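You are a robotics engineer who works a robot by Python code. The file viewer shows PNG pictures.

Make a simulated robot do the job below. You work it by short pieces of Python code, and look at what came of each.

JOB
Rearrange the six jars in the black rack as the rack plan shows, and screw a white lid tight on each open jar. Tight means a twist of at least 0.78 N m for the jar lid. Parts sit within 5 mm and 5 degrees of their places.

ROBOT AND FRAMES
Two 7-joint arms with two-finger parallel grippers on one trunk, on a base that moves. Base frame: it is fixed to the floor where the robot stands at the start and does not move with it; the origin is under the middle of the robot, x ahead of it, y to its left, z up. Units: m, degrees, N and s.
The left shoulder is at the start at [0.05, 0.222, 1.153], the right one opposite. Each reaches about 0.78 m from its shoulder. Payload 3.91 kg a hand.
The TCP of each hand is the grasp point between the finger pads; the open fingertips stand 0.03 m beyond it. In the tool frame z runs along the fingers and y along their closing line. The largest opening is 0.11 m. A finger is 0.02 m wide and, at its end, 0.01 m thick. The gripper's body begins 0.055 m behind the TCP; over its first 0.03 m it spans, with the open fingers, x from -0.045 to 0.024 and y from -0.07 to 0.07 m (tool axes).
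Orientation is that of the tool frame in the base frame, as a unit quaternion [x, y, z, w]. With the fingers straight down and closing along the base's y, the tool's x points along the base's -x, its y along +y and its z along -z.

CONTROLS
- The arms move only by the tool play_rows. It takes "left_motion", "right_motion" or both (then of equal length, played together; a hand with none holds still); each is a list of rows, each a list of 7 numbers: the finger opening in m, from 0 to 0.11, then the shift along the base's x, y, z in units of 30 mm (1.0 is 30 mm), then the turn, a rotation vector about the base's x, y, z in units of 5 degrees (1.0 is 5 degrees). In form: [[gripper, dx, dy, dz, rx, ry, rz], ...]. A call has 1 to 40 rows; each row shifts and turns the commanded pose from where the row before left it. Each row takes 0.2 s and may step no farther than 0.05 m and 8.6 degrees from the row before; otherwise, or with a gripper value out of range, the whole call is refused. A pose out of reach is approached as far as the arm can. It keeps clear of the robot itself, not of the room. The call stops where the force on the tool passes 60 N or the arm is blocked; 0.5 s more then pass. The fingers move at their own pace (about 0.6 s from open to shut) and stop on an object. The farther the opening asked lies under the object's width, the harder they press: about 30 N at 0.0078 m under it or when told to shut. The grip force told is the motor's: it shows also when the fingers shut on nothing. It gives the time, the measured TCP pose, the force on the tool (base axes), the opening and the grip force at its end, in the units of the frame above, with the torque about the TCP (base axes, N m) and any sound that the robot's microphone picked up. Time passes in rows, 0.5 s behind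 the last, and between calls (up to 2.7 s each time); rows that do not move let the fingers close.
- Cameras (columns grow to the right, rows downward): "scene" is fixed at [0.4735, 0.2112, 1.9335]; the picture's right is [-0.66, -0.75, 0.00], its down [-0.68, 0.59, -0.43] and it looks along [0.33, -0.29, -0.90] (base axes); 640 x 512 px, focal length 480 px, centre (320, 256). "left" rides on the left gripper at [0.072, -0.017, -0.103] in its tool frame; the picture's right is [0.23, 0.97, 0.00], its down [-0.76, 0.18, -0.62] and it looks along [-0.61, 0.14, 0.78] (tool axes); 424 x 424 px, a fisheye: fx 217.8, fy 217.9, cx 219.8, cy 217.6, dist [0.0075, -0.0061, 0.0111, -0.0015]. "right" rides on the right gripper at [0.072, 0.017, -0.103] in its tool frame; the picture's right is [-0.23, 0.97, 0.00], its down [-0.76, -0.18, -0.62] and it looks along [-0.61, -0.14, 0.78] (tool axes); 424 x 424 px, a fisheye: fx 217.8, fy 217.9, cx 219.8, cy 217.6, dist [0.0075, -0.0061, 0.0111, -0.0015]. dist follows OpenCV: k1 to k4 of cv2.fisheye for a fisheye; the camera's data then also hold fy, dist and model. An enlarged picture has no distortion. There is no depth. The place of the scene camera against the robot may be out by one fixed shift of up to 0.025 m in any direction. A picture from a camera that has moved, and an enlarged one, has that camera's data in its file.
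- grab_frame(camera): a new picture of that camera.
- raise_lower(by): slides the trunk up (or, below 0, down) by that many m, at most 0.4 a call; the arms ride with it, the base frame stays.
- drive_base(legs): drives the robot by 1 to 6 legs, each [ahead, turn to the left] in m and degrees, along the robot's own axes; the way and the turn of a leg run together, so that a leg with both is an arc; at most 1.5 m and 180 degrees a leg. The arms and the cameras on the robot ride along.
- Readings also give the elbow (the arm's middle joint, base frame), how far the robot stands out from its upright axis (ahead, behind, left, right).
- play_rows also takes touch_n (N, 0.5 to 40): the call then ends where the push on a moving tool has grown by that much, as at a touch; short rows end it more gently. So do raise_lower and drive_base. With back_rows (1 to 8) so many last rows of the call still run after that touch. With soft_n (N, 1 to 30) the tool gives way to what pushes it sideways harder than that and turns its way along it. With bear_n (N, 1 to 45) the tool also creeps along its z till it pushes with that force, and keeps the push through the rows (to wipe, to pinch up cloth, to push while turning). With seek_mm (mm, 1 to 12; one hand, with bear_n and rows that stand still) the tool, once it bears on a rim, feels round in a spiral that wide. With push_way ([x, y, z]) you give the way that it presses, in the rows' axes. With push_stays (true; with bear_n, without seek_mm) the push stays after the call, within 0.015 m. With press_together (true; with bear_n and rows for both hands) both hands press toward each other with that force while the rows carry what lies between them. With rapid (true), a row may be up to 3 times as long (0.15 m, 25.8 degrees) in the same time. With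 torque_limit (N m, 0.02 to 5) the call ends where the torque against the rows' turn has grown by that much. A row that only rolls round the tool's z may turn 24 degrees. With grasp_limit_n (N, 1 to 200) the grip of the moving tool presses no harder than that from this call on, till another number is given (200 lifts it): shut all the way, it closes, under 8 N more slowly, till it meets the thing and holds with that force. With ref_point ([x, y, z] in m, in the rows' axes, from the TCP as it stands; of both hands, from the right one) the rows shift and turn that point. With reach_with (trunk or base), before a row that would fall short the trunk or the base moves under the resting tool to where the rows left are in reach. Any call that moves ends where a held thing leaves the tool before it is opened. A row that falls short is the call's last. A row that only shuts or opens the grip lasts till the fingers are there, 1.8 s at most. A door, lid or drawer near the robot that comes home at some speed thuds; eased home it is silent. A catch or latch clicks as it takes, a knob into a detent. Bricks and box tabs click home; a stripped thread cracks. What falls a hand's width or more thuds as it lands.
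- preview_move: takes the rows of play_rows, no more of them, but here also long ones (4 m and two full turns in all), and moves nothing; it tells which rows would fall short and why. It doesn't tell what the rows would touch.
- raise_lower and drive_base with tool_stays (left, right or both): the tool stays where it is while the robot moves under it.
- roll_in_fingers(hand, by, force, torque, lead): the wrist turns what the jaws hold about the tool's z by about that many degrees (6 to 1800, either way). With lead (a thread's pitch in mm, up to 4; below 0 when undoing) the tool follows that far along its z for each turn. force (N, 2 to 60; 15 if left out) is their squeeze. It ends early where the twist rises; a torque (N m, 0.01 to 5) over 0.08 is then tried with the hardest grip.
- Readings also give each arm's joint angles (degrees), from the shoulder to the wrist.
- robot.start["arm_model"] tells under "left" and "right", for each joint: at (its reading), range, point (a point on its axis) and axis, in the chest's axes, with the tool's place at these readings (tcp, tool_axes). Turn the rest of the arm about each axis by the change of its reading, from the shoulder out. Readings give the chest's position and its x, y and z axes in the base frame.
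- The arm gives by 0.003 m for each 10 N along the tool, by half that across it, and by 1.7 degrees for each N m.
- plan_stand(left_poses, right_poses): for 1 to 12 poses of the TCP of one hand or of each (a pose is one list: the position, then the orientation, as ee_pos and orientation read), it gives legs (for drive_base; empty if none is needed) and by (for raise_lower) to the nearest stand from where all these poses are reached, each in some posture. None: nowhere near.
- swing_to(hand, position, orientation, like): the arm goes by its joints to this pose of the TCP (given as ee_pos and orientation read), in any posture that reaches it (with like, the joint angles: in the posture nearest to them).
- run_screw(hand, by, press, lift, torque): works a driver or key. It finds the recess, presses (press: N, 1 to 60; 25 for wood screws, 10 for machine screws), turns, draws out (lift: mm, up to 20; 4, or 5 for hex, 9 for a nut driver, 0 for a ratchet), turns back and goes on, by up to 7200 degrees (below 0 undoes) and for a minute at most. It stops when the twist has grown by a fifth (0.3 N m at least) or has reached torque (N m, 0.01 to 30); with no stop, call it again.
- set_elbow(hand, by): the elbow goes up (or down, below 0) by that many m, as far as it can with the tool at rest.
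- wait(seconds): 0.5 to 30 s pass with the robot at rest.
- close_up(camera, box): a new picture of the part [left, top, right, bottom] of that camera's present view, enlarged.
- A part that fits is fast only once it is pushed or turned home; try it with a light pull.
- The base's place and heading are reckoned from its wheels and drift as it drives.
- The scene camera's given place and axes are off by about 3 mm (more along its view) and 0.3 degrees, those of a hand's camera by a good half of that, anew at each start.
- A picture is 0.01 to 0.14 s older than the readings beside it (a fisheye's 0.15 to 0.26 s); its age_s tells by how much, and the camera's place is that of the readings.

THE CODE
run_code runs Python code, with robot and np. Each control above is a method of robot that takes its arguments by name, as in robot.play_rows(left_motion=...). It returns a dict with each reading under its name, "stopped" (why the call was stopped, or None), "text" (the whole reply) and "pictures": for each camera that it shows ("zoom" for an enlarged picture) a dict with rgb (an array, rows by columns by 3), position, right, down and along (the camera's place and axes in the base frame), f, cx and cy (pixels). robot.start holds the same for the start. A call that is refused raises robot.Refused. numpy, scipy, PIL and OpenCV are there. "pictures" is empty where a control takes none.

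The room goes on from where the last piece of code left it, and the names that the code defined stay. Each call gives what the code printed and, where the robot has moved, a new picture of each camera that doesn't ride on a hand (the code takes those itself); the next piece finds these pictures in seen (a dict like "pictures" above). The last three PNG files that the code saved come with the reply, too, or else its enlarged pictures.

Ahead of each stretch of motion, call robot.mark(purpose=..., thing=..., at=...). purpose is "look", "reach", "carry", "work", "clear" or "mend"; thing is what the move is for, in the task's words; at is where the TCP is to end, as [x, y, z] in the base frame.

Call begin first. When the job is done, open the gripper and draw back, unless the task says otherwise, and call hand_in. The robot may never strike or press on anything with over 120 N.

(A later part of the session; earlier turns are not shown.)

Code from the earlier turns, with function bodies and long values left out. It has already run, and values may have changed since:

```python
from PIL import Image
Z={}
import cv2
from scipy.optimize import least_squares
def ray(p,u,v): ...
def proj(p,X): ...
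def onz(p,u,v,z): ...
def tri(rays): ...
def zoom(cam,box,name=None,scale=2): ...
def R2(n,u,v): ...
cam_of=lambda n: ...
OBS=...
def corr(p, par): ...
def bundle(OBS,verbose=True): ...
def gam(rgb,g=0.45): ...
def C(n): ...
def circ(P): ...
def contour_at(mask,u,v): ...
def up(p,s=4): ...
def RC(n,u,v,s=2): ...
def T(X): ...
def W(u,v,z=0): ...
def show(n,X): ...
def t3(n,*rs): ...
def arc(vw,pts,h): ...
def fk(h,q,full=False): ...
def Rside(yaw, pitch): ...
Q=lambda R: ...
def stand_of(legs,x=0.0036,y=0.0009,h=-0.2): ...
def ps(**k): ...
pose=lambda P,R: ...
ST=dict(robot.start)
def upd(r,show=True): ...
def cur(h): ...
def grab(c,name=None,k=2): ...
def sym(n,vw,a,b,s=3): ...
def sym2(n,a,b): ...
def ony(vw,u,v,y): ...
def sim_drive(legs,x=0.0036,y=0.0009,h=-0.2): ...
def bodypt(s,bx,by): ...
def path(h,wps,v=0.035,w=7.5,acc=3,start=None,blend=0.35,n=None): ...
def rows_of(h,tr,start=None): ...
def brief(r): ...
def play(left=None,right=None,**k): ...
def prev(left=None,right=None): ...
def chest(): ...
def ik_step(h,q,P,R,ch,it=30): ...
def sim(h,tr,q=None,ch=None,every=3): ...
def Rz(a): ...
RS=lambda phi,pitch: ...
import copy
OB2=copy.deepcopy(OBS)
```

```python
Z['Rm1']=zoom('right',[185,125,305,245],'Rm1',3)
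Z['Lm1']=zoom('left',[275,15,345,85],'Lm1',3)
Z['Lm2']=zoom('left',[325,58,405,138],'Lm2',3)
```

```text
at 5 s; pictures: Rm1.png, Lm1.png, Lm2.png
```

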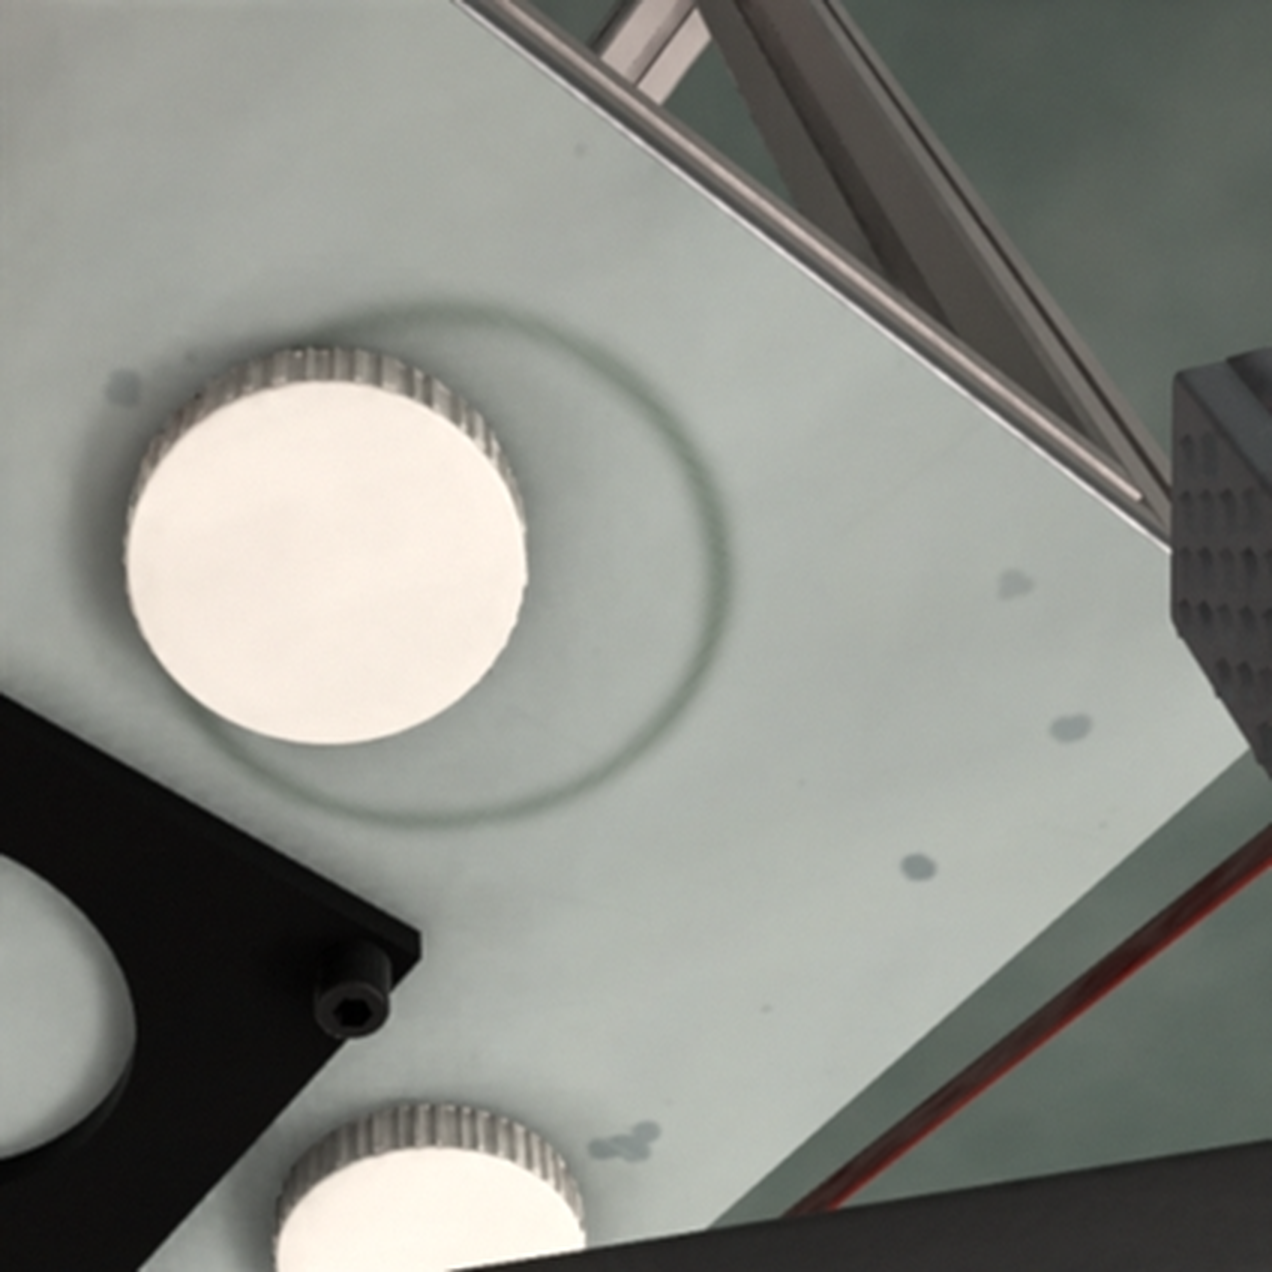

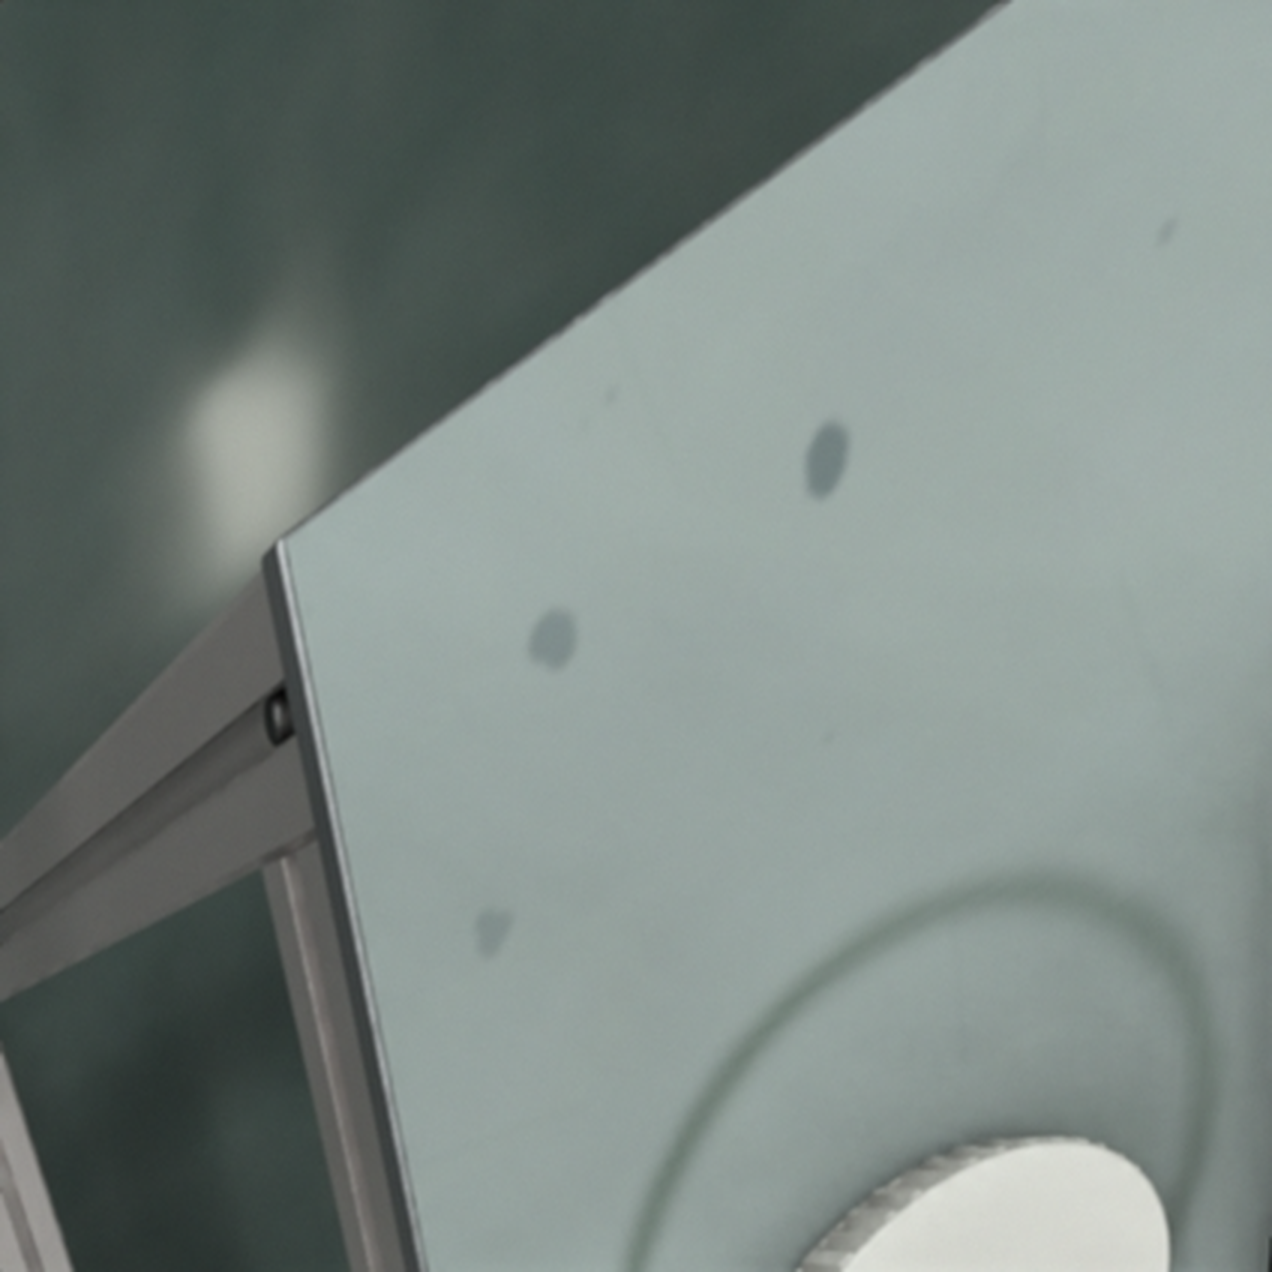

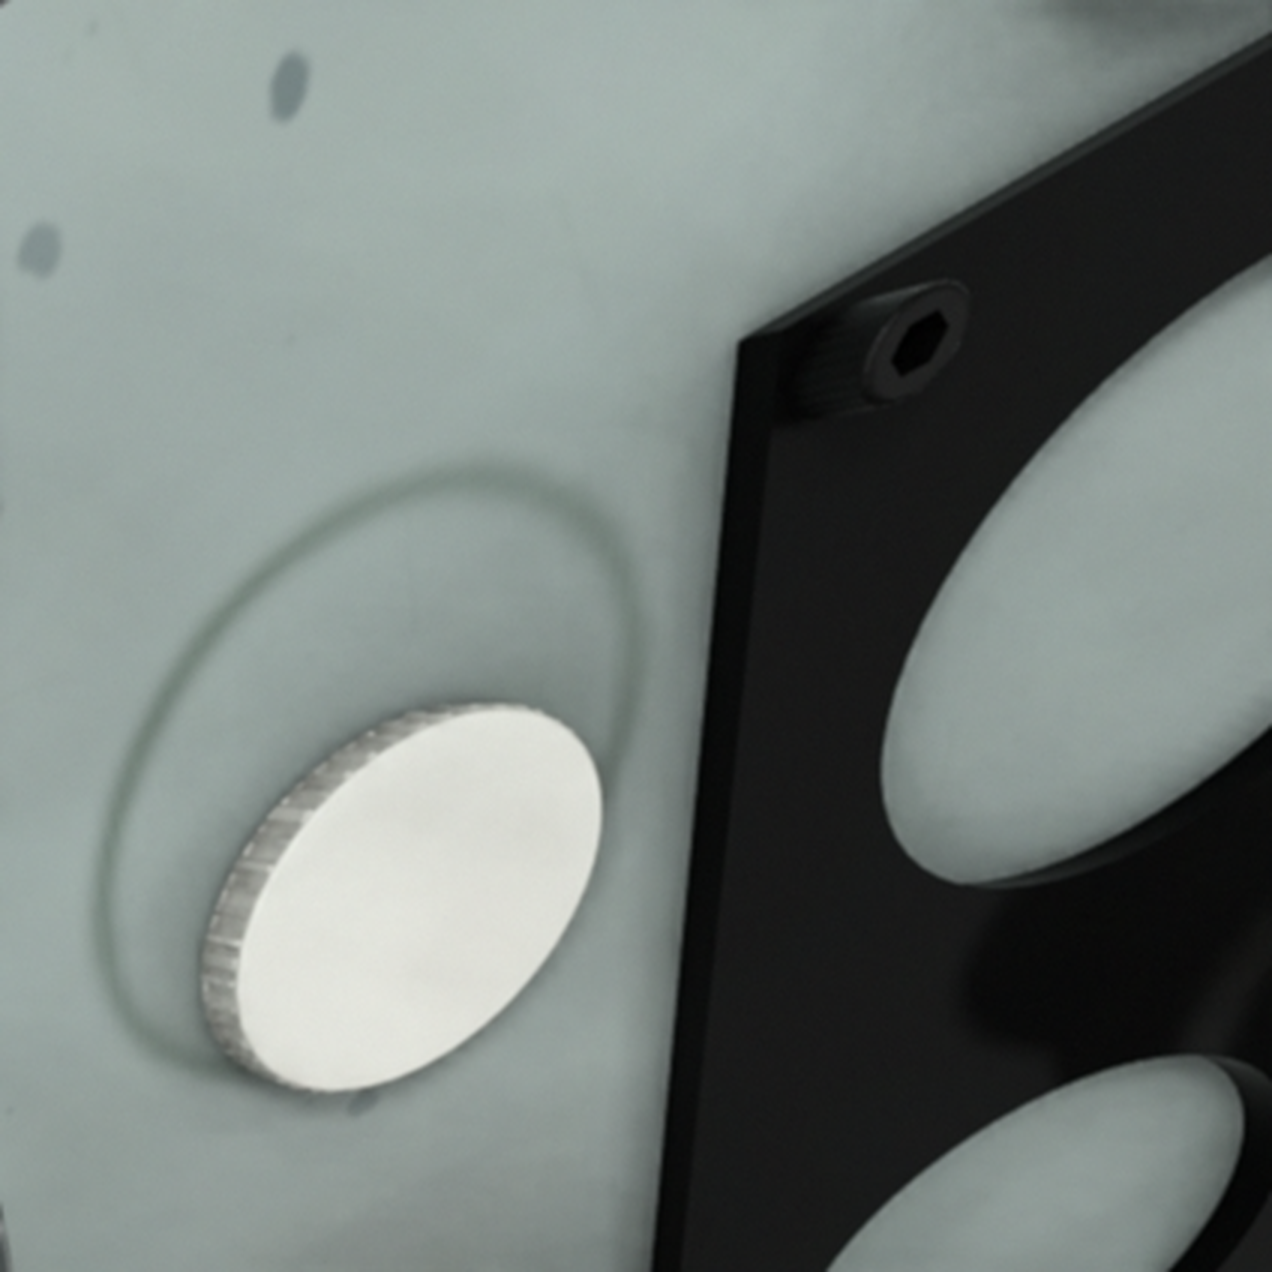

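```python
VS={} # view -> (stand, poseid)
for n in Z:
    if cam_of(n)=='scene': VS[n]=(0,None)
    elif n[:2] in('Lm','Rm'): VS[n]=(1,n[:2])
    elif n[:2]=='Lb': VS[n]=(0,'Lb')
    elif n in('R4','R5'): VS[n]=(0,'Rb')
    else: VS[n]=(0,n[0]+'0')
PT={n:[t,[(v,a/2,b/2) for v,a,b in o]] for n,(t,o) in OB2.items() if n not in('lid','rackFR')}
def addpt(n,v,a,b,s,t=0): PT.setdefault(n,[t,[]])[1].append((v,a/s,b/s))
for n,(a,b) in dict(s0=(124,387),s6=(580,150),s3=(1014,584),s2=(1070,727),s1=(918,867),s7=(766,1009)).items(): addpt(n,'Rm1',a,b,3)
for n,(a,b) in dict(s3=(492,930),s2=(553,638),s1=(827,460),s7=(1166,231)).items(): addpt(n,'Lm1',a,b,3)
addpt('s6','Lm2',10,1110,3)
addpt('scrFL','Lm2',920,343,3);addpt('scrFL','Rm1',352,1012,3);addpt('scrFL','e',554,130,2)
CI={} # circle name -> dict(init, obs=[(view, pts)])
def edge_pts(p,c,r,ang=None,rng=5,sign=0,ch=None,n=48):
    """sub-pixel edge points near the projected level circle; sign +1: brighter inside"""
    im=p['rgb'].astype(np.float32); im=im.mean(2) if ch is None else im@np.array(ch,np.float32)
    im=cv2.GaussianBlur(im,(0,0),0.7)
    from scipy.ndimage import map_coordinates
    a=np.radians(np.linspace(0,360,n,endpoint=False) if ang is None else np.array(ang)); d=np.c_[np.cos(a),np.sin(a),0*a]
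    q=proj(p,c+r*d); q2=proj(p,c+r*np.c_[np.cos(a+.01),np.sin(a+.01),0*a]); q3=proj(p,c+1.01*r*d); out=[]
    for x,x2,x3 in zip(q,q2,q3):
        t=x2-x; nn=np.array([t[1],-t[0]]); nn/=np.linalg.norm(nn); nn*=np.sign(nn@(x3-x))
        s=np.arange(-rng,rng+.01,0.1); xy=x+s[:,None]*nn
        if xy.min()<2 or xy[:,0].max()>im.shape[1]-2 or xy[:,1].max()>im.shape[0]-2: continue
        g=-np.gradient(map_coordinates(im,[xy[:,1]-.5,xy[:,0]-.5],order=3,mode='nearest'),0.1); g=np.abs(g) if sign==0 else g*sign
        k=g.argmax()
        if g[k]>4 and 2<k<len(s)-3: out.append(xy[k])
    return np.array(out)
def fitc(p,pts,z): return circ([onz(p,*q,z) for q in pts])
def track(p,c,r,**k):
    c=np.array(c,float); rng=k.pop('rng',10)
    for rg in (rng,4,3):
        pts=edge_pts(p,c,r,rng=rg,**k); xy,r,sd=fitc(p,pts,c[2]); c[:2]=xy
    return pts,c,r,sd
def addc(name,vw,pts,c,r): CI.setdefault(name,dict(init=np.r_[c,r],obs=[]))['obs'].append((vw,np.array(pts)))
for vw,(a,b,s) in dict(e=(972,329,2),L1=(249,315,2),Rm1=(326,562,3),Lm2=(420,898,3)).items():
    p=C(vw); pts,c,r,sd=track(p,onz(p,a/s,b/s,0.914),0.037,sign=1); print(vw,c,r,sd,len(pts)); addc('lidF',vw,pts,c,r)
def rays(p,pts):
    pts=np.atleast_2d(pts)
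    if p.get('model')=='fisheye': return np.array([ray(p,*q)[1] for q in pts])
    return (pts[:,:1]-p['cx'])/p['f']*p['right']+(pts[:,1:]-p['cy'])/p['f']*p['down']+p['along']
PAR={}
def to_world(p,st):
    R=Rz(np.degrees(st[2])); c=np.array([0.7,0,0]); q=dict(p); q['position']=R@(p['position']-c)+c+[st[0],st[1],0]
    for k in('right','down','along'): q[k]=R@p[k]
    return q
def CW(v,P=None):
    P=P or PAR; st,pid=VS[v]; par=P[cam_of(v)]+(P.get('pose'+pid,0) if pid else 0); p=corr(Z[v],par)
    return to_world(p,P['st%d'%st]) if st else p
EXTRA=[lambda P:[(P['p_legb'][2]-0.04)/0.02,max(0,np.linalg.norm(P['scene'][:3])-0.025)/0.004]]
def bundle2(show=()):
    sig={}
    def par(n,init,s=None):
        PAR.setdefault(n,np.array(init,float)); sig[n]=None if s is None else np.array(s)
    d=np.radians
    par('scene',np.zeros(6),[.014]*3+[d(.25)]*3)
    for h in('left','right'): par(h,np.zeros(6),[.0014,.0014,.002]+[d(.17)]*3)
    used={o[0] for t,ob in PT.values() for o in ob}|{o[0] for c in CI.values() for o in c['obs']}
    for v in sorted(used):
        st,pid=VS[v]
        if st: par('st%d'%st,np.zeros(3),[.01,.01,d(1)])
        if pid: par('pose'+pid,np.zeros(6),[.0004]*3+[d(.06)]*3)
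    par('zt',[0.9])
    for n,(t,ob) in PT.items(): par('p_'+n,tri([ray(C(v),a,b) for v,a,b in ob])[0])
    for n,c in CI.items(): par('c_'+n,c['init'])
    keys=list(sig); idx=np.r_[0,np.cumsum([len(PAR[k]) for k in keys])]
    un=lambda x:{k:x[idx[i]:idx[i+1]] for i,k in enumerate(keys)}
    def f(x,rep=False):
        P=un(x); res=[P[k]/s for k,s in sig.items() if s is not None]; cams={v:CW(v,P) for v in used}
        for n,(t,ob) in PT.items():
            X=P['p_'+n]
            if t: res.append((X[2:]-P['zt'])/0.0002)
            for v,a,b in ob:
                p=cams[v]; e=(proj(p,X)[0]-[a,b])/np.hypot(0.5,p['f']*0.0003); res.append(e)
                if rep and np.abs(e).max()>2.5: print('  out',n,v,e)
        for n,c in CI.items():
            X=P['c_'+n]
            for v,pts in c['obs']:
                p=cams[v]; D=rays(p,pts); Y=p['position']+D*((X[2]-p['position'][2])/D[:,2:])
                dd=Y-X[:3]; Yc=X[:3]+dd/np.linalg.norm(dd,axis=1)[:,None]*X[3]
                tg=np.cross([0,0,1],dd); nn=np.cross(tg,D); nn/=np.linalg.norm(nn,axis=1)[:,None]
                e=((Y-Yc)*nn).sum(1); res.append(e/0.00025/np.sqrt(max(1,len(pts)/6)))
                if rep and np.sqrt((e**2).mean())>0.0004: print('  circ',n,v,np.sqrt((e**2).mean()))
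        for g in EXTRA: res.append(np.array(g(P)))
        return np.concatenate(res)
    s=least_squares(f,np.concatenate([PAR[k] for k in keys]),x_scale=1e-3,max_nfev=12)
    PAR.update(un(s.x)); SD=un(np.sqrt(np.abs(np.diag(np.linalg.pinv(s.jac.T@s.jac))))); f(s.x,True)
    print('cost',s.cost,len(s.fun)-len(s.x))
    for k in keys:
        if k in('scene','left','right','zt') or k[:2] in('st','c_') or k in show: print(k,PAR[k],'+-',SD[k])
bundle2(show=('p_corner','p_xb1','p_legb','p_scrFL','poseLb','poseL0','poseR0','poseLm','poseRm'))
```

```text
e [0.5824 0.1821 0.914 ] 0.03771511565136353 0.00028549668516117193 48
L1 [0.5831 0.1824 0.914 ] 0.03780220492041183 0.00014676413853199674 48
Rm1 [0.5863 0.1801 0.914 ] 0.0374427966663596 0.00011482658860092573 48
Lm2 [0.5817 0.1773 0.914 ] 0.03749400624021224 0.00021268739030637119 48
cost 42.54484376235817 261
scene [ 0.0154  0.002   0.0232  0.0013  0.0043 -0.0026] +- [0.0029 0.0041 0.0031 0.0038 0.0027 0.0022]
left [ 0.0008 -0.002  -0.0013  0.0021  0.0004  0.    ] +- [0.0007 0.0009 0.001  0.0012 0.0015 0.0017]
right [-0.0009 -0.0004 -0.0039  0.0004 -0.0011 -0.0024] +- [0.0011 0.001  0.0011 0.0015 0.0018 0.0017]
poseL0 [ 0.0001 -0.0002  0.0003  0.0002 -0.0004  0.0009] +- [0.0004 0.0004 0.0004 0.001  0.001  0.0009]
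poseLb [-0.0002 -0.0006 -0.0003  0.0011 -0.0002 -0.0026] +- [0.0004 0.0004 0.0004 0.0009 0.0009 0.0009]
st1 [-0.0047  0.002   0.0089] +- [0.0008 0.0012 0.0017]
poseLm [ 0.0003  0.0006 -0.     -0.001   0.0007  0.0016] +- [0.0004 0.0004 0.0004 0.001  0.0009 0.001 ]
poseR0 [-0.0004 -0.0004 -0.0002  0.0011 -0.0008 -0.0001] +- [0.0004 0.0004 0.0004 0.0009 0.0009 0.0009]
poseRm [ 0.0005  0.0004  0.     -0.0009  0.0013  0.0002] +- [0.0004 0.0004 0.0004 0.0009 0.001  0.001 ]
zt [0.9006] +- [0.0023]
p_corner [ 0.3891 -0.2559  0.9005] +- [0.0009 0.0018 0.0023]
p_xb1 [ 0.3995 -0.2173  0.2295] +- [0.0014 0.0027 0.0091]
p_legb [ 0.3993 -0.2184  0.05  ] +- [0.0016 0.003  0.0117]
p_scrFL [0.6661 0.2231 0.9258] +- [0.0018 0.001  0.0023]
c_lidF [0.5773 0.1808 0.9161 0.0375] +- [0.0013 0.0008 0.0022 0.0002]
at 5 s; pictures: none, as the robot has not moved
```

```python
print(ray(Z['R3'],330/2,633/2)[1],ray(Z['R5'],397/2,464/2)[1])
_corr=corr
for fs in (0.995,1.0,1.005):
    def corr(p,par,fs=fs):
        q=_corr(p,par)
        if p['rgb'].shape[1]==424: q['f']=p['f']*fs
        return q
    import io,contextlib
    b=io.StringIO()
    with contextlib.redirect_stdout(b): bundle2()
    print(fs,[l for l in b.getvalue().split('\n') if l.startswith(('cost','zt','c_lid'))])
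corr=_corr
for v in VS:
    if VS[v][1] in('Lb','Rb'): VS[v]=(9,VS[v][1])
bundle2(show=('p_corner','p_xb1','p_legb'))
```

```text
[ 0.1811 -0.1178 -0.9764] [ 0.1791 -0.1198 -0.9765]
0.995 ['cost 47.60118663863655 261', 'zt [0.9019] +- [0.0023]', 'c_lidF [0.5769 0.1806 0.9175 0.0375] +- [0.0013 0.0008 0.0022 0.0002]']
1.0 ['cost 42.5448437624505 261', 'zt [0.9006] +- [0.0023]', 'c_lidF [0.5773 0.1808 0.9161 0.0375] +- [0.0013 0.0008 0.0022 0.0002]']
1.005 ['cost 44.683070326308524 261', 'zt [0.8993] +- [0.0023]', 'c_lidF [0.5777 0.1809 0.9148 0.0375] +- [0.0013 0.0008 0.0022 0.0002]']
cost 29.086031473275238 261
scene [ 0.0129  0.0012  0.0224  0.0017  0.0045 -0.0035] +- [0.003  0.0041 0.003  0.0038 0.0027 0.0022]
left [ 0.0013 -0.0014 -0.      0.0021  0.0003  0.0004] +- [0.0007 0.0009 0.0011 0.0012 0.0015 0.0017]
right [-0.0007 -0.0002 -0.0032  0.0019 -0.0023 -0.0032] +- [0.0011 0.001  0.0011 0.0016 0.0018 0.0017]
st9 [0.0017 0.0065 0.012 ] +- [0.0015 0.0018 0.0048]
st1 [-0.0029  0.0041  0.0096] +- [0.001  0.0013 0.0017]
zt [0.8984] +- [0.0024]
p_corner [ 0.3911 -0.2567  0.8984] +- [0.001  0.0018 0.0024]
p_xb1 [ 0.4007 -0.2147  0.2362] +- [0.0014 0.0029 0.0094]
p_legb [ 0.4003 -0.2162  0.0568] +- [0.0016 0.0032 0.0121]
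c_lidF [0.5795 0.1818 0.9142 0.0376] +- [0.0014 0.0009 0.0023 0.0002]
at 5 s; pictures: none, as the robot has not moved
```

```python
STAND=1
def w2r(X,st=None):
    s=PAR['st%d'%(st or STAND)]; c=np.array([0.7,0,0]); return Rz(-np.degrees(s[2]))@(np.array(X)-c-[s[0],s[1],0])+c
def r2w(X,st=None):
    s=PAR['st%d'%(st or STAND)]; c=np.array([0.7,0,0]); return Rz(np.degrees(s[2]))@(np.array(X)-c)+c+[s[0],s[1],0]
TT=lambda X:T(r2w(X))
def Rdown(xdir): return Rside(xdir,90)   # tool x (camera side) points along heading xdir (base)
def xhead(R): return np.degrees(np.arctan2(R[1,0],R[0,0]))
lid=w2r(PAR['c_lidF'][:3]); print(lid)
Rr=Rdown(xhead(cur('right')[1])-10)
tr=path('right',[([lid[0]-0.005,lid[1],1.06],Rr,0.10),([lid[0],lid[1],0.975],Rr,0.096)],v=0.035)
sim('right',tr)
if prev(right=tr):
    robot.mark(purpose='reach',thing='white lid at the front',at=[float(lid[0]),float(lid[1]),0.932])
    play(right=tr)
    grab('right','Rn',2); Z['Rn1']=zoom('right',[130,100,310,280],'Rn1',2)
    Z['Ln1']=zoom('left',[310,50,420,160],'Ln1',2)
```

```text
[0.5841 0.1788 0.9142]
2 [0.027 0.432 1.131] [ 99  35 -67 112 -71 113 -95] elb [0.182 0.218 1.202] err 0.0000
5 [0.078 0.462 1.055] [  91   38  -73  106  -85  106 -101] elb [0.188 0.209 1.161] err 0.0000
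8 [0.089 0.467 0.981] [  83   39  -78  107  -93   99 -104] elb [0.189 0.2   1.127] err 0.0000
9 [0.089 0.467 0.975] [  82   40  -78  107  -94   98 -104] elb [0.189 0.2   1.125] err 0.0000
10 rows: every row is in reach
t 7.5 stopped None chest [0.1563, 0.0508, 1.1534]
  left [0.3554 0.3285 1.1824] T [-0.1671  0.5626  1.1824] F [0.5, 0.4, 0.4] M [-0.02, -0.01, 0.05] gap 0.1101 0.0 
     q [122.1, 35.8, -82.0, 110.2, 124.7, -104.5, -99.1] elb T [-0.4092  0.6993  1.289 ]
  right [0.5853 0.1779 0.9747] T [0.0904 0.4666 0.9747] F [-0.4, -0.4, 0.3] M [0.0, -0.01, -0.02] gap 0.0966 0.0 
     q [94.0, 40.4, -92.9, 106.8, -87.1, 88.9, -103.7] elb T [0.1941 0.1948 1.1722]
  > right joints allow a turn about the tool's z of: [270.0, -60.0]
at 7 s; pictures: scene, Rn.png, Rn1.png, Ln1.png
```

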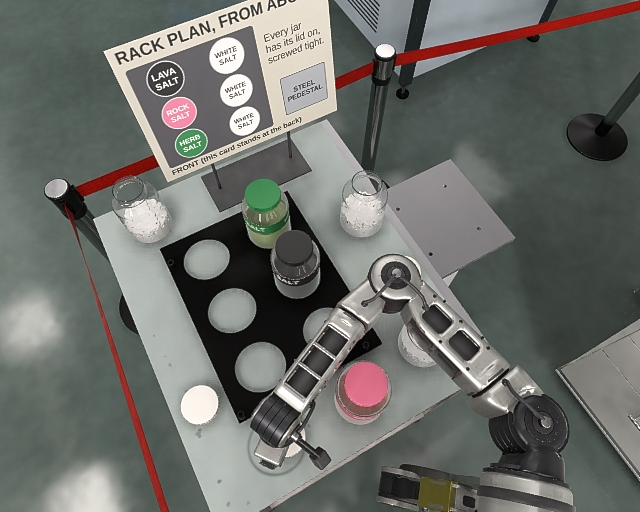

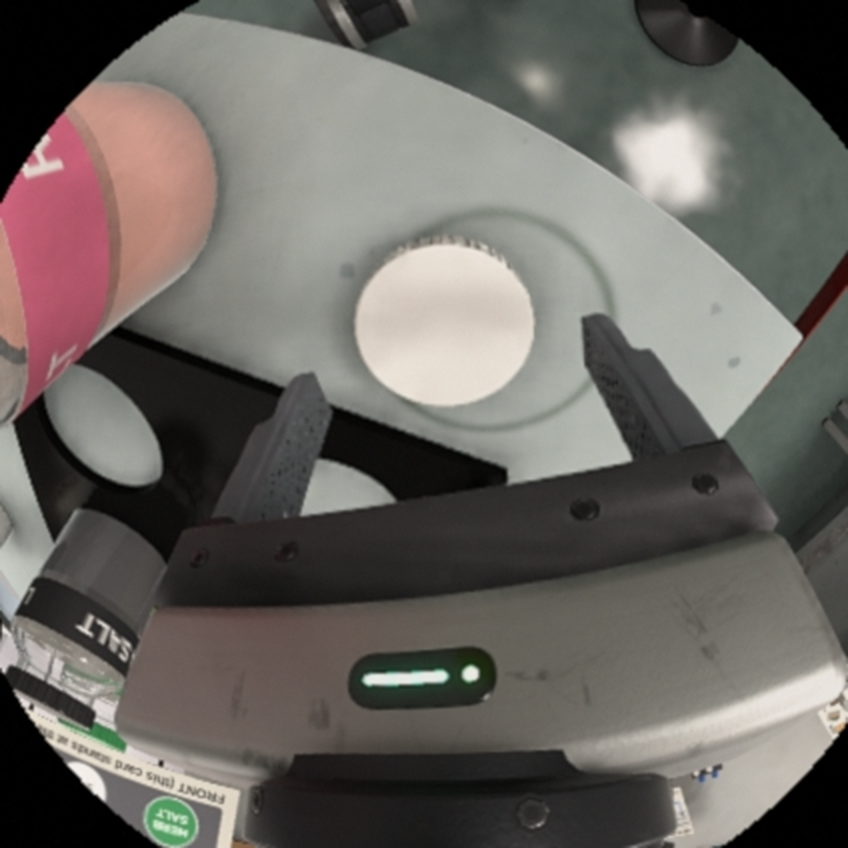

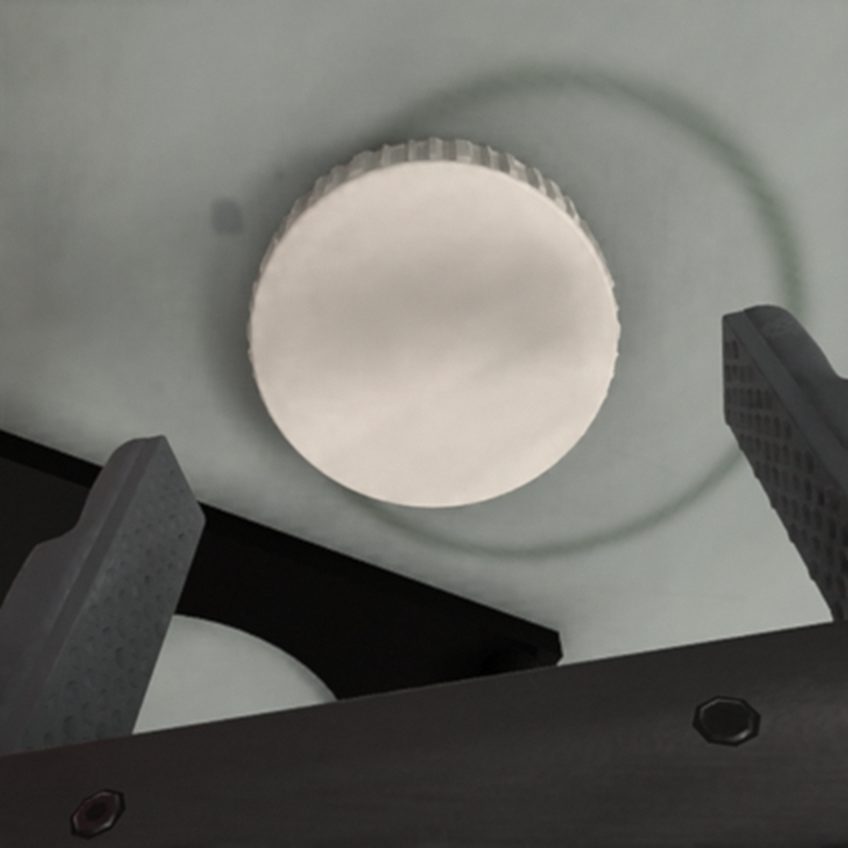

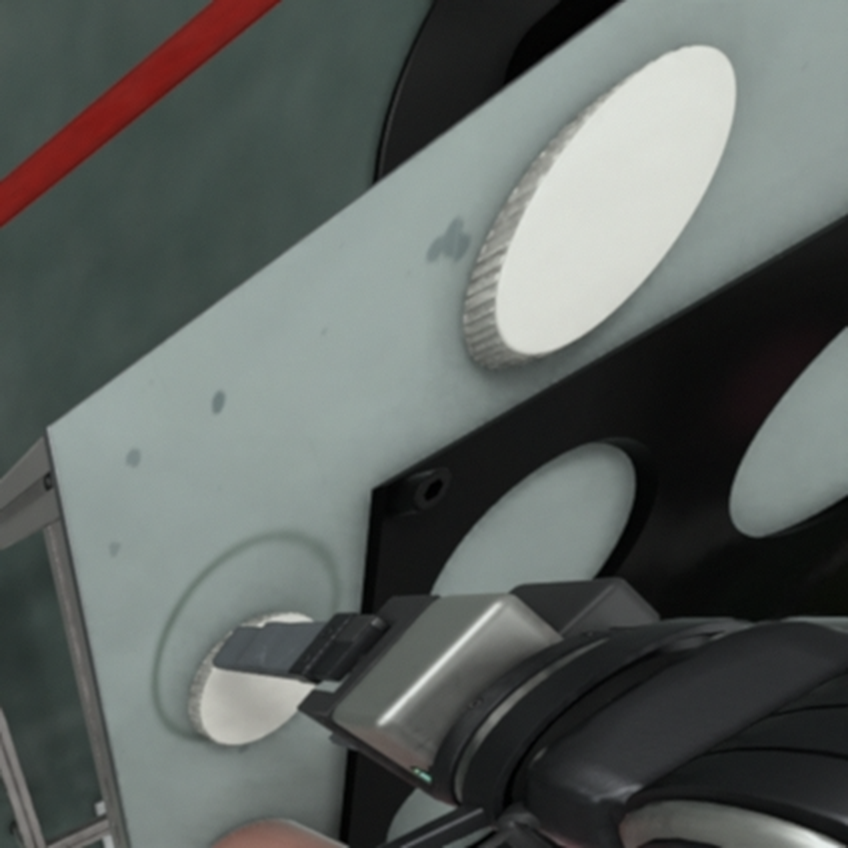

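```python
VS['Rn']=VS['Rn1']=(1,'Rn')
def toolcam(v,h):
    P,R=cur(h); p=dict(Z[v]); p['position']=R.T@(p['position']-P)
    for k in('right','down','along'): p[k]=R.T@p[k]
    return p
tc=toolcam('Rn1','right'); print(tc['position'],tc['right'],tc['down'],tc['along'])
g=0.0966/2
TIPS=[(tc,'right',[((1,-g),(163/2,436/2)),((-1,-g),(206/2,519/2)),((1,g),(723/2,315/2)),((-1,g),(724/2,416/2))])]
for par in (np.zeros(6),PAR['right']):
    for (sx,y),uv in TIPS[0][2]:
        print(onz(corr(tc,par),*uv,0.03),end=' ')
    print()
p=CW('Rn1'); pts,c,r,sd=track(p,PAR['c_lidF'][:3],0.0375,sign=1); print(c,r,sd); addc('lidF','Rn1',pts,c,r)
addpt('s0','Rn1',227,216,2)
def spot(v,X,rad=0.006):
    p=CW(v); u=proj(p,X)[0]; rp=max(4,np.linalg.norm(proj(p,X+rad*p['right'])[0]-u)); im=p['rgb'].astype(float).mean(2)
    yy,xx=np.mgrid[:im.shape[0],:im.shape[1]]+.5
    for _ in range(4):
        d=np.hypot(xx-u[0],yy-u[1]); ring=(d>1.5*rp)&(d<2*rp); A=np.c_[xx[ring],yy[ring],np.ones(ring.sum())]; co=np.linalg.lstsq(A,im[ring],rcond=None)[0]
        w=(co[0]*xx+co[1]*yy+co[2]-im)*(d<1.5*rp); m=w.max(); w=np.clip(w-0.35*m,0,0.3*m); u=np.array([(w*xx).sum(),(w*yy).sum()])/w.sum()
    return u,m
Z['Rn2']=zoom('right',[335,135,405,205],'Rn2',2); VS['Rn2']=(1,'Rn')
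for n in('s2','s3'):
    u,m=spot('Rn2',PAR['p_'+n]); print(n,u*2,m); addpt(n,'Rn2',*u,1)
bundle2(show=('poseRn',))
print(w2r(PAR['c_lidF'][:3]))
```

```text
[ 0.0728  0.0171 -0.1016] [-0.2257  0.9742 -0.0018] [-0.7622 -0.1777 -0.6225] [-0.6068 -0.139   0.7826]
[ 0.0088 -0.0436  0.03  ] [-0.0094 -0.043   0.03  ] [0.0091 0.0513 0.03  ] [-0.0092  0.0512  0.03  ] 
[ 0.0102 -0.0453  0.03  ] [-0.0083 -0.0446  0.03  ] [0.0108 0.0512 0.03  ] [-0.0079  0.0511  0.03  ] 
[0.5798 0.1821 0.9142] 0.037104289636640406 0.0001598833443300017
s2 [304.4738 562.3018] 28.137286721827053
s3 [236.5893 363.8311] 20.23296689242676
cost 32.778963577715146 314
scene [ 0.0118 -0.0011  0.0193  0.0013  0.0044 -0.0038] +- [0.0031 0.0039 0.0023 0.0038 0.0027 0.0021]
left [ 0.0012 -0.0018 -0.0002  0.0022  0.0006  0.0001] +- [0.0007 0.0009 0.0011 0.0012 0.0015 0.0016]
right [-0.0016 -0.0003 -0.0034  0.0018 -0.0027 -0.0035] +- [0.0008 0.0009 0.0011 0.0014 0.0015 0.0017]
st9 [0.0018 0.0065 0.0119] +- [0.0015 0.0018 0.0048]
st1 [-0.0027  0.0052  0.0097] +- [0.0009 0.001  0.0016]
poseRn [-0.0001  0.0001 -0.0001 -0.0001 -0.0001 -0.0001] +- [0.0003 0.0003 0.0004 0.001  0.001  0.0009]
zt [0.8961] +- [0.0015]
c_lidF [0.5811 0.1824 0.9118 0.0378] +- [0.001  0.0008 0.0015 0.0001]
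[0.5855 0.1783 0.9118]
at 7 s; pictures: Rn2.png
```

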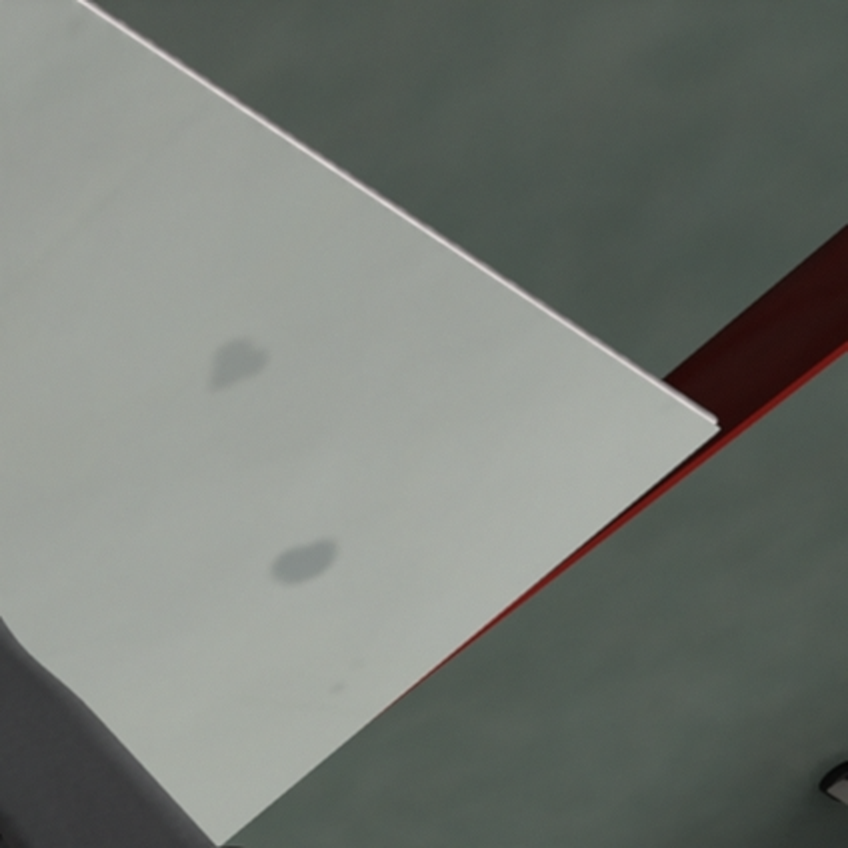

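```python
def tcam(v,ref):
    p=dict(Z[v])
    for k in('position','right','down','along'): p[k]=ref[k]
    return p
for par in (np.zeros(6),):
    print([onz(corr(tcam(v,tc),par),a/s,b/s,0.03) for v,a,b,s in [('R1',47,277,2),('R1',118,413,2),('Rm1',1175,372,3),('Rm1',1172,622,3)]])
Z['Lt1']=zoom('left',[115,140,165,190],'Lt1',2);Z['Lt2']=zoom('left',[270,175,320,225],'Lt2',2)
tl=toolcam('Lt1','left'); print(tl['position'],tl['right'],tl['down'],tl['along'])
a=zoom('right',[135,175,185,225]); b=zoom('right',[275,145,325,195]); Z['Rt1']=a; Z['Rt2']=b
Image.fromarray(np.hstack([gam(a['rgb'],.7),gam(b['rgb'],.7)])).resize((1696,848),Image.LANCZOS).save('Rt.png')
```

```text
[array([ 0.0089, -0.0498,  0.03  ]), array([-0.0092, -0.0496,  0.03  ]), array([0.0092, 0.0576, 0.03  ]), array([-0.0096,  0.0576,  0.03  ])]
[ 0.0719 -0.0162 -0.1026] [0.2264 0.974  0.0008] [-0.7619  0.1776 -0.6228] [-0.6068  0.1404  0.7824]
at 7 s; pictures: Lt1.png, Lt2.png, Rt.png
```

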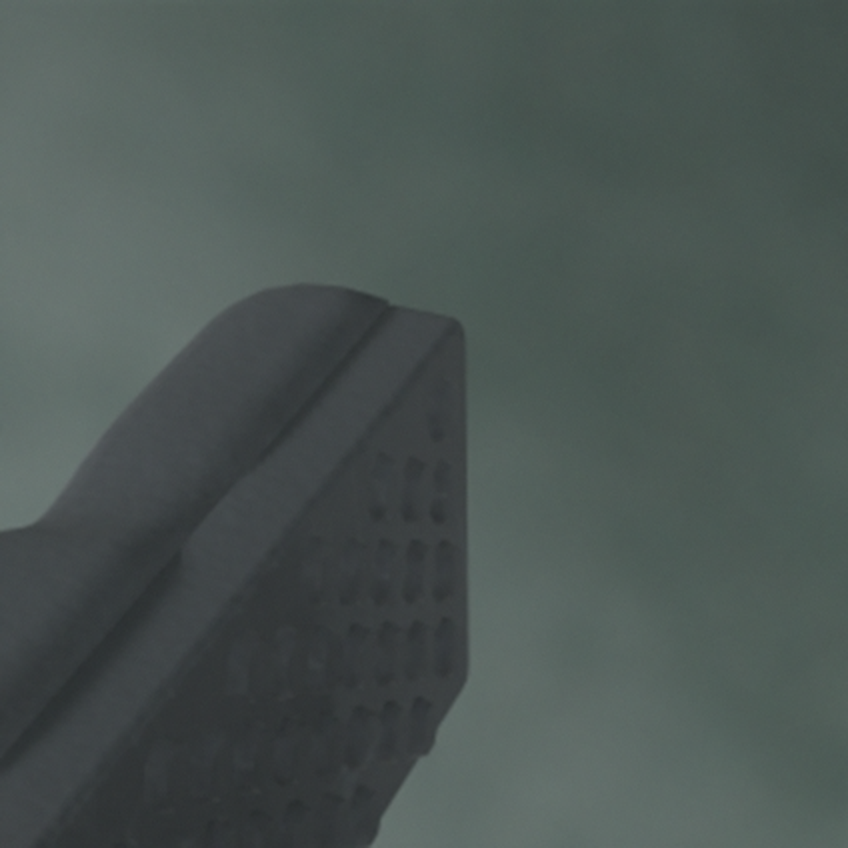

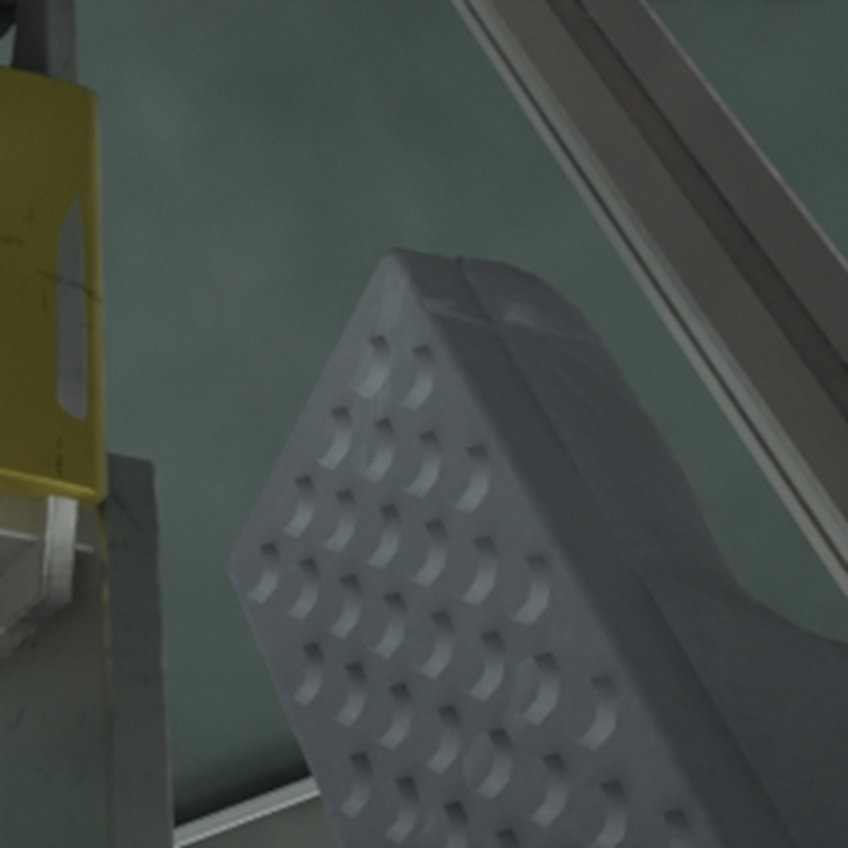

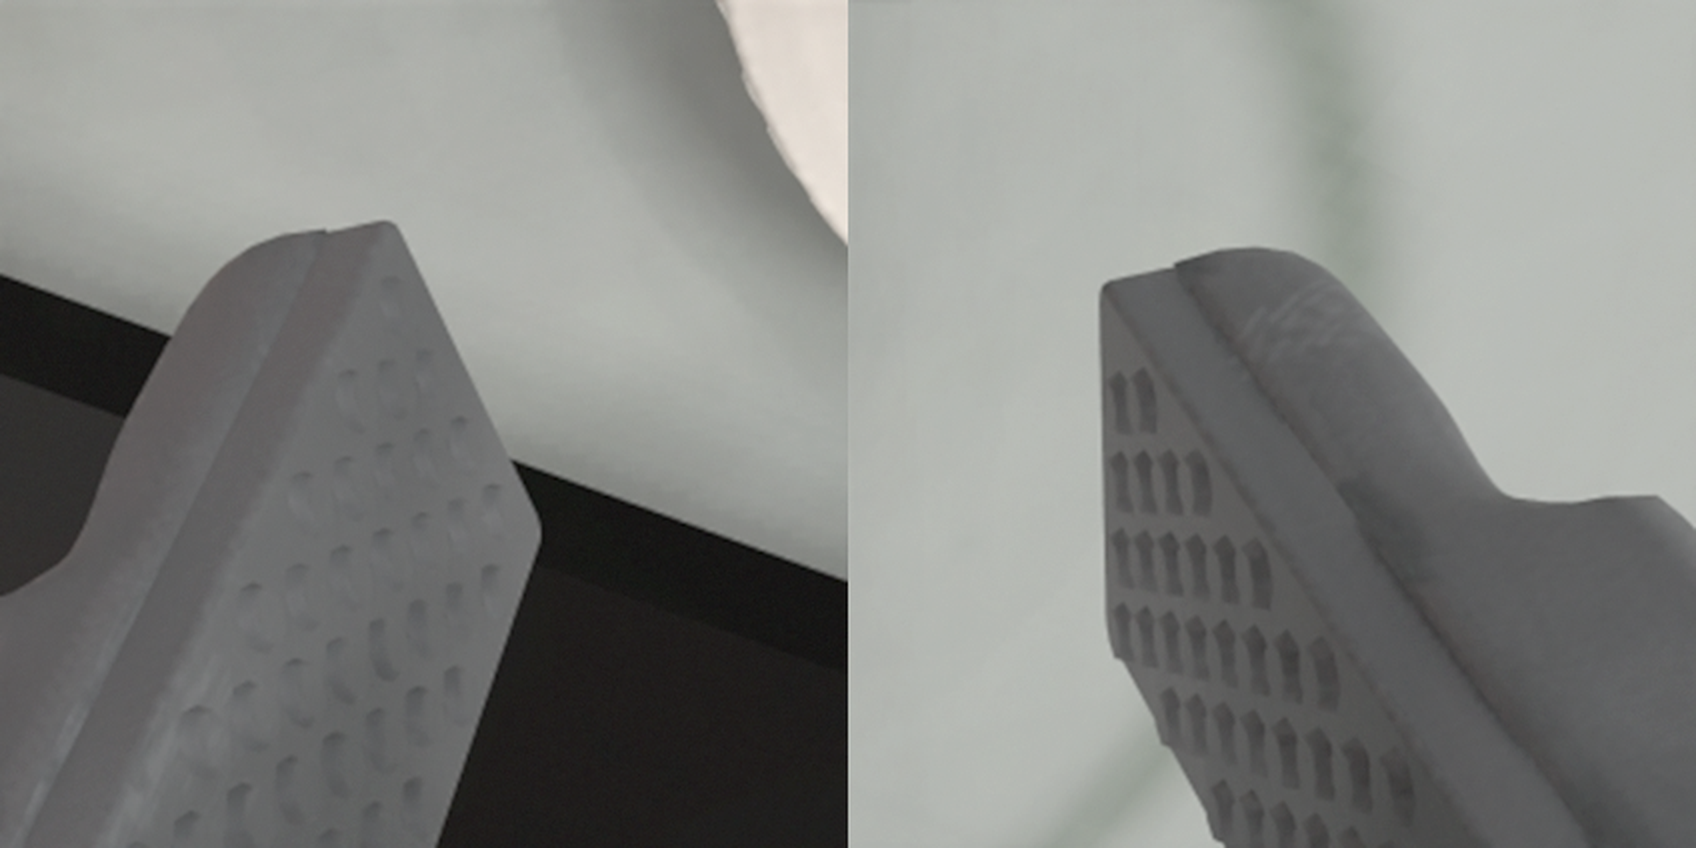

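```python
gl=0.1101/2; gr=0.0966/2; go=0.1103/2
TIPS=[('left',tcam('Lt1',tl),1,-gl,465/2,321/2),('left',tcam('Lt1',tl),-1,-gl,469/2,680/2),('left',tcam('Lt2',tl),1,gl,389/2,247/2),('left',tcam('Lt2',tl),-1,gl,228/2,568/2),
('right',tcam('Rt1',tc),1,-gr,394/2,219/2),('right',tcam('Rt1',tc),-1,-gr,545/2,530/2),('right',tcam('Rt2',tc),1,gr,(1100-848)/2,283/2),('right',tcam('Rt2',tc),-1,gr,(1106-848)/2,632/2),
('right',tcam('R1',tc),1,-go,47/2,277/2),('right',tcam('Rm1',tc),1,go,1175/3,372/3)]
for h,p,sx,y,a,b in TIPS: print(h,sx,y,onz(p,a,b,0.03))
def tipres(P):
    out=[]
    for h in('left','right'):
        X=np.array([onz(corr(p,P[h]),a,b,0.03)-[sx*0.0096,y,0.03] for hh,p,sx,y,a,b in TIPS if hh==h]); sy=np.array([np.sign(t[3]) for t in TIPS if t[0]==h])
        out+=[X[:,0].mean()/0.0005,X[:,1].mean()/0.0003,(X[:,1]*sy).mean()/0.0004]
    return out
EXTRA.append(tipres)
bundle2(show=('poseRn','poseRm','poseLm','p_legb','p_xb1','p_corner')); print(tipres(PAR))
print(w2r(PAR['c_lidF'][:3]))
```

```text
left 1 -0.05505 [ 0.0085 -0.0561  0.03  ]
left -1 -0.05505 [-0.0107 -0.056   0.03  ]
left 1 0.05505 [0.0087 0.0541 0.03  ]
left -1 0.05505 [-0.0108  0.0544  0.03  ]
right 1 -0.0483 [ 0.0091 -0.0432  0.03  ]
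right -1 -0.0483 [-0.0095 -0.0431  0.03  ]
right 1 0.0483 [0.0092 0.0511 0.03  ]
right -1 0.0483 [-0.0094  0.0511  0.03  ]
right 1 -0.05515 [ 0.0089 -0.0498  0.03  ]
right 1 0.05515 [0.0092 0.0576 0.03  ]
cost 38.631222439463514 320
scene [ 0.0112 -0.0032  0.0162  0.0014  0.0044 -0.0038] +- [0.003  0.0038 0.0019 0.0038 0.0026 0.002 ]
left [ 0.0012 -0.0006 -0.0013  0.0024  0.0007  0.0002] +- [0.0004 0.0004 0.0006 0.0011 0.0014 0.0015]
right [-0.0033  0.0012 -0.0039  0.0024 -0.002  -0.0034] +- [0.0004 0.0004 0.0006 0.0014 0.0015 0.0016]
st9 [0.0025 0.0064 0.0121] +- [0.0014 0.0017 0.0048]
st1 [-0.0027  0.0062  0.0094] +- [0.0008 0.0008 0.0016]
poseLm [ 0.0004  0.0001 -0.0003  0.0004  0.0013  0.0007] +- [0.0004 0.0004 0.0004 0.001  0.0009 0.0009]
poseRm [ 0.0001 -0.     -0.0004  0.0001  0.0007  0.0002] +- [0.0003 0.0003 0.0004 0.0009 0.0008 0.0009]
poseRn [ 0.0001 -0.0001  0.0001  0.     -0.     -0.0002] +- [0.0003 0.0003 0.0004 0.001  0.001  0.0009]
zt [0.8965] +- [0.0009]
p_corner [ 0.3923 -0.2604  0.8964] +- [0.0009 0.0008 0.001 ]
p_xb1 [ 0.4022 -0.218   0.2286] +- [0.0013 0.0024 0.008 ]
p_legb [ 0.4018 -0.2195  0.0477] +- [0.0015 0.0027 0.0107]
c_lidF [0.5824 0.1823 0.9123 0.0379] +- [0.0009 0.0008 0.0009 0.0001]
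[np.float64(0.888537590518372), np.float64(0.1473752816930421), np.float64(0.7249077650699642), np.float64(0.8077813521241879), np.float64(1.0699836417705861), np.float64(0.23784830348629335)]
[0.5867 0.1772 0.9123]
at 7 s; pictures: none, as the robot has not moved
```

```python
ZT=float(PAR['zt'][0]); lid=w2r(PAR['c_lidF'][:3])
tr=path('right',[([lid[0],lid[1],ZT+0.033],Rr,0.092)],v=0.014,acc=2)
play(right=tr)
P,R=cur('right')
if np.linalg.norm(P[:2]-lid[:2])<0.002 and abs(ST['right_wrist_force'][2])<4:
    play(right=[(P,R,0.0)])
    Z['Rg1']=zoom('right',[130,100,310,280],'Rg1',2); VS['Rg1']=(1,'Rg')
    def lid_in_tool(v,h,z0=0.017):
        p=corr(toolcam(v,h),PAR[h]); pts,c,r,sd=track(p,[0,0,z0],0.0379,sign=1,ang=np.r_[-55:56:5,130:231:5])
        k=0.0379/r; c=p['position']+(c-p['position'])*k; return c,sd,len(pts)
    print(lid_in_tool('Rg1','right'))
```

```text
t 9.0 stopped None chest [0.1563, 0.0508, 1.1529]
  left [0.3554 0.3284 1.1825] T [-0.1673  0.5647  1.1825] F [0.0, -0.7, -0.2] M [0.01, 0.02, -0.01] gap 0.1101 0.0 
     q [122.2, 35.7, -82.0, 110.1, 124.8, -104.6, -99.1] elb T [-0.4071  0.6997  1.2889]
  right [0.5865 0.1764 0.93  ] T [0.0917 0.4676 0.93  ] F [-0.7, -0.3, 1.5] M [-0.05, -0.03, 0.06] gap 0.0937 0.0 
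     q [90.3, 40.4, -96.7, 106.7, -91.9, 83.5, -103.6] elb T [0.1885 0.2005 1.1553]
  > right joints allow a turn about the tool's z of: [270.0, -60.0]
t 9.9 stopped None chest [0.1561, 0.0508, 1.1529]
  left [0.3553 0.3284 1.1824] T [-0.1674  0.5647  1.1824] F [-0.2, -0.1, -0.2] M [-0.02, -0.01, 0.03] gap 0.1101 0.0 
     q [122.2, 35.7, -82.0, 110.1, 124.8, -104.6, -99.1] elb T [-0.4071  0.6997  1.2889]
  right [0.5866 0.1764 0.9302] T [0.0918 0.4676 0.9302] F [-0.4, -0.3, 2.0] M [-0.04, 0.03, 0.03] gap 0.0743 29.8 
     q [90.2, 40.5, -96.6, 106.6, -91.8, 83.4, -103.9] elb T [0.1896 0.1979 1.1532]
  > left_mean force: [-0.09, 0.1, -0.06]
  > right_mean force: [0.15, 0.01, 1.56]
  > right joints allow a turn about the tool's z of: [270.0, -60.0]
(array([-0.0007,  0.0016,  0.0182]), np.float64(0.00016451885884560295), 43)
at 10 s; pictures: scene, Rg1.png
```

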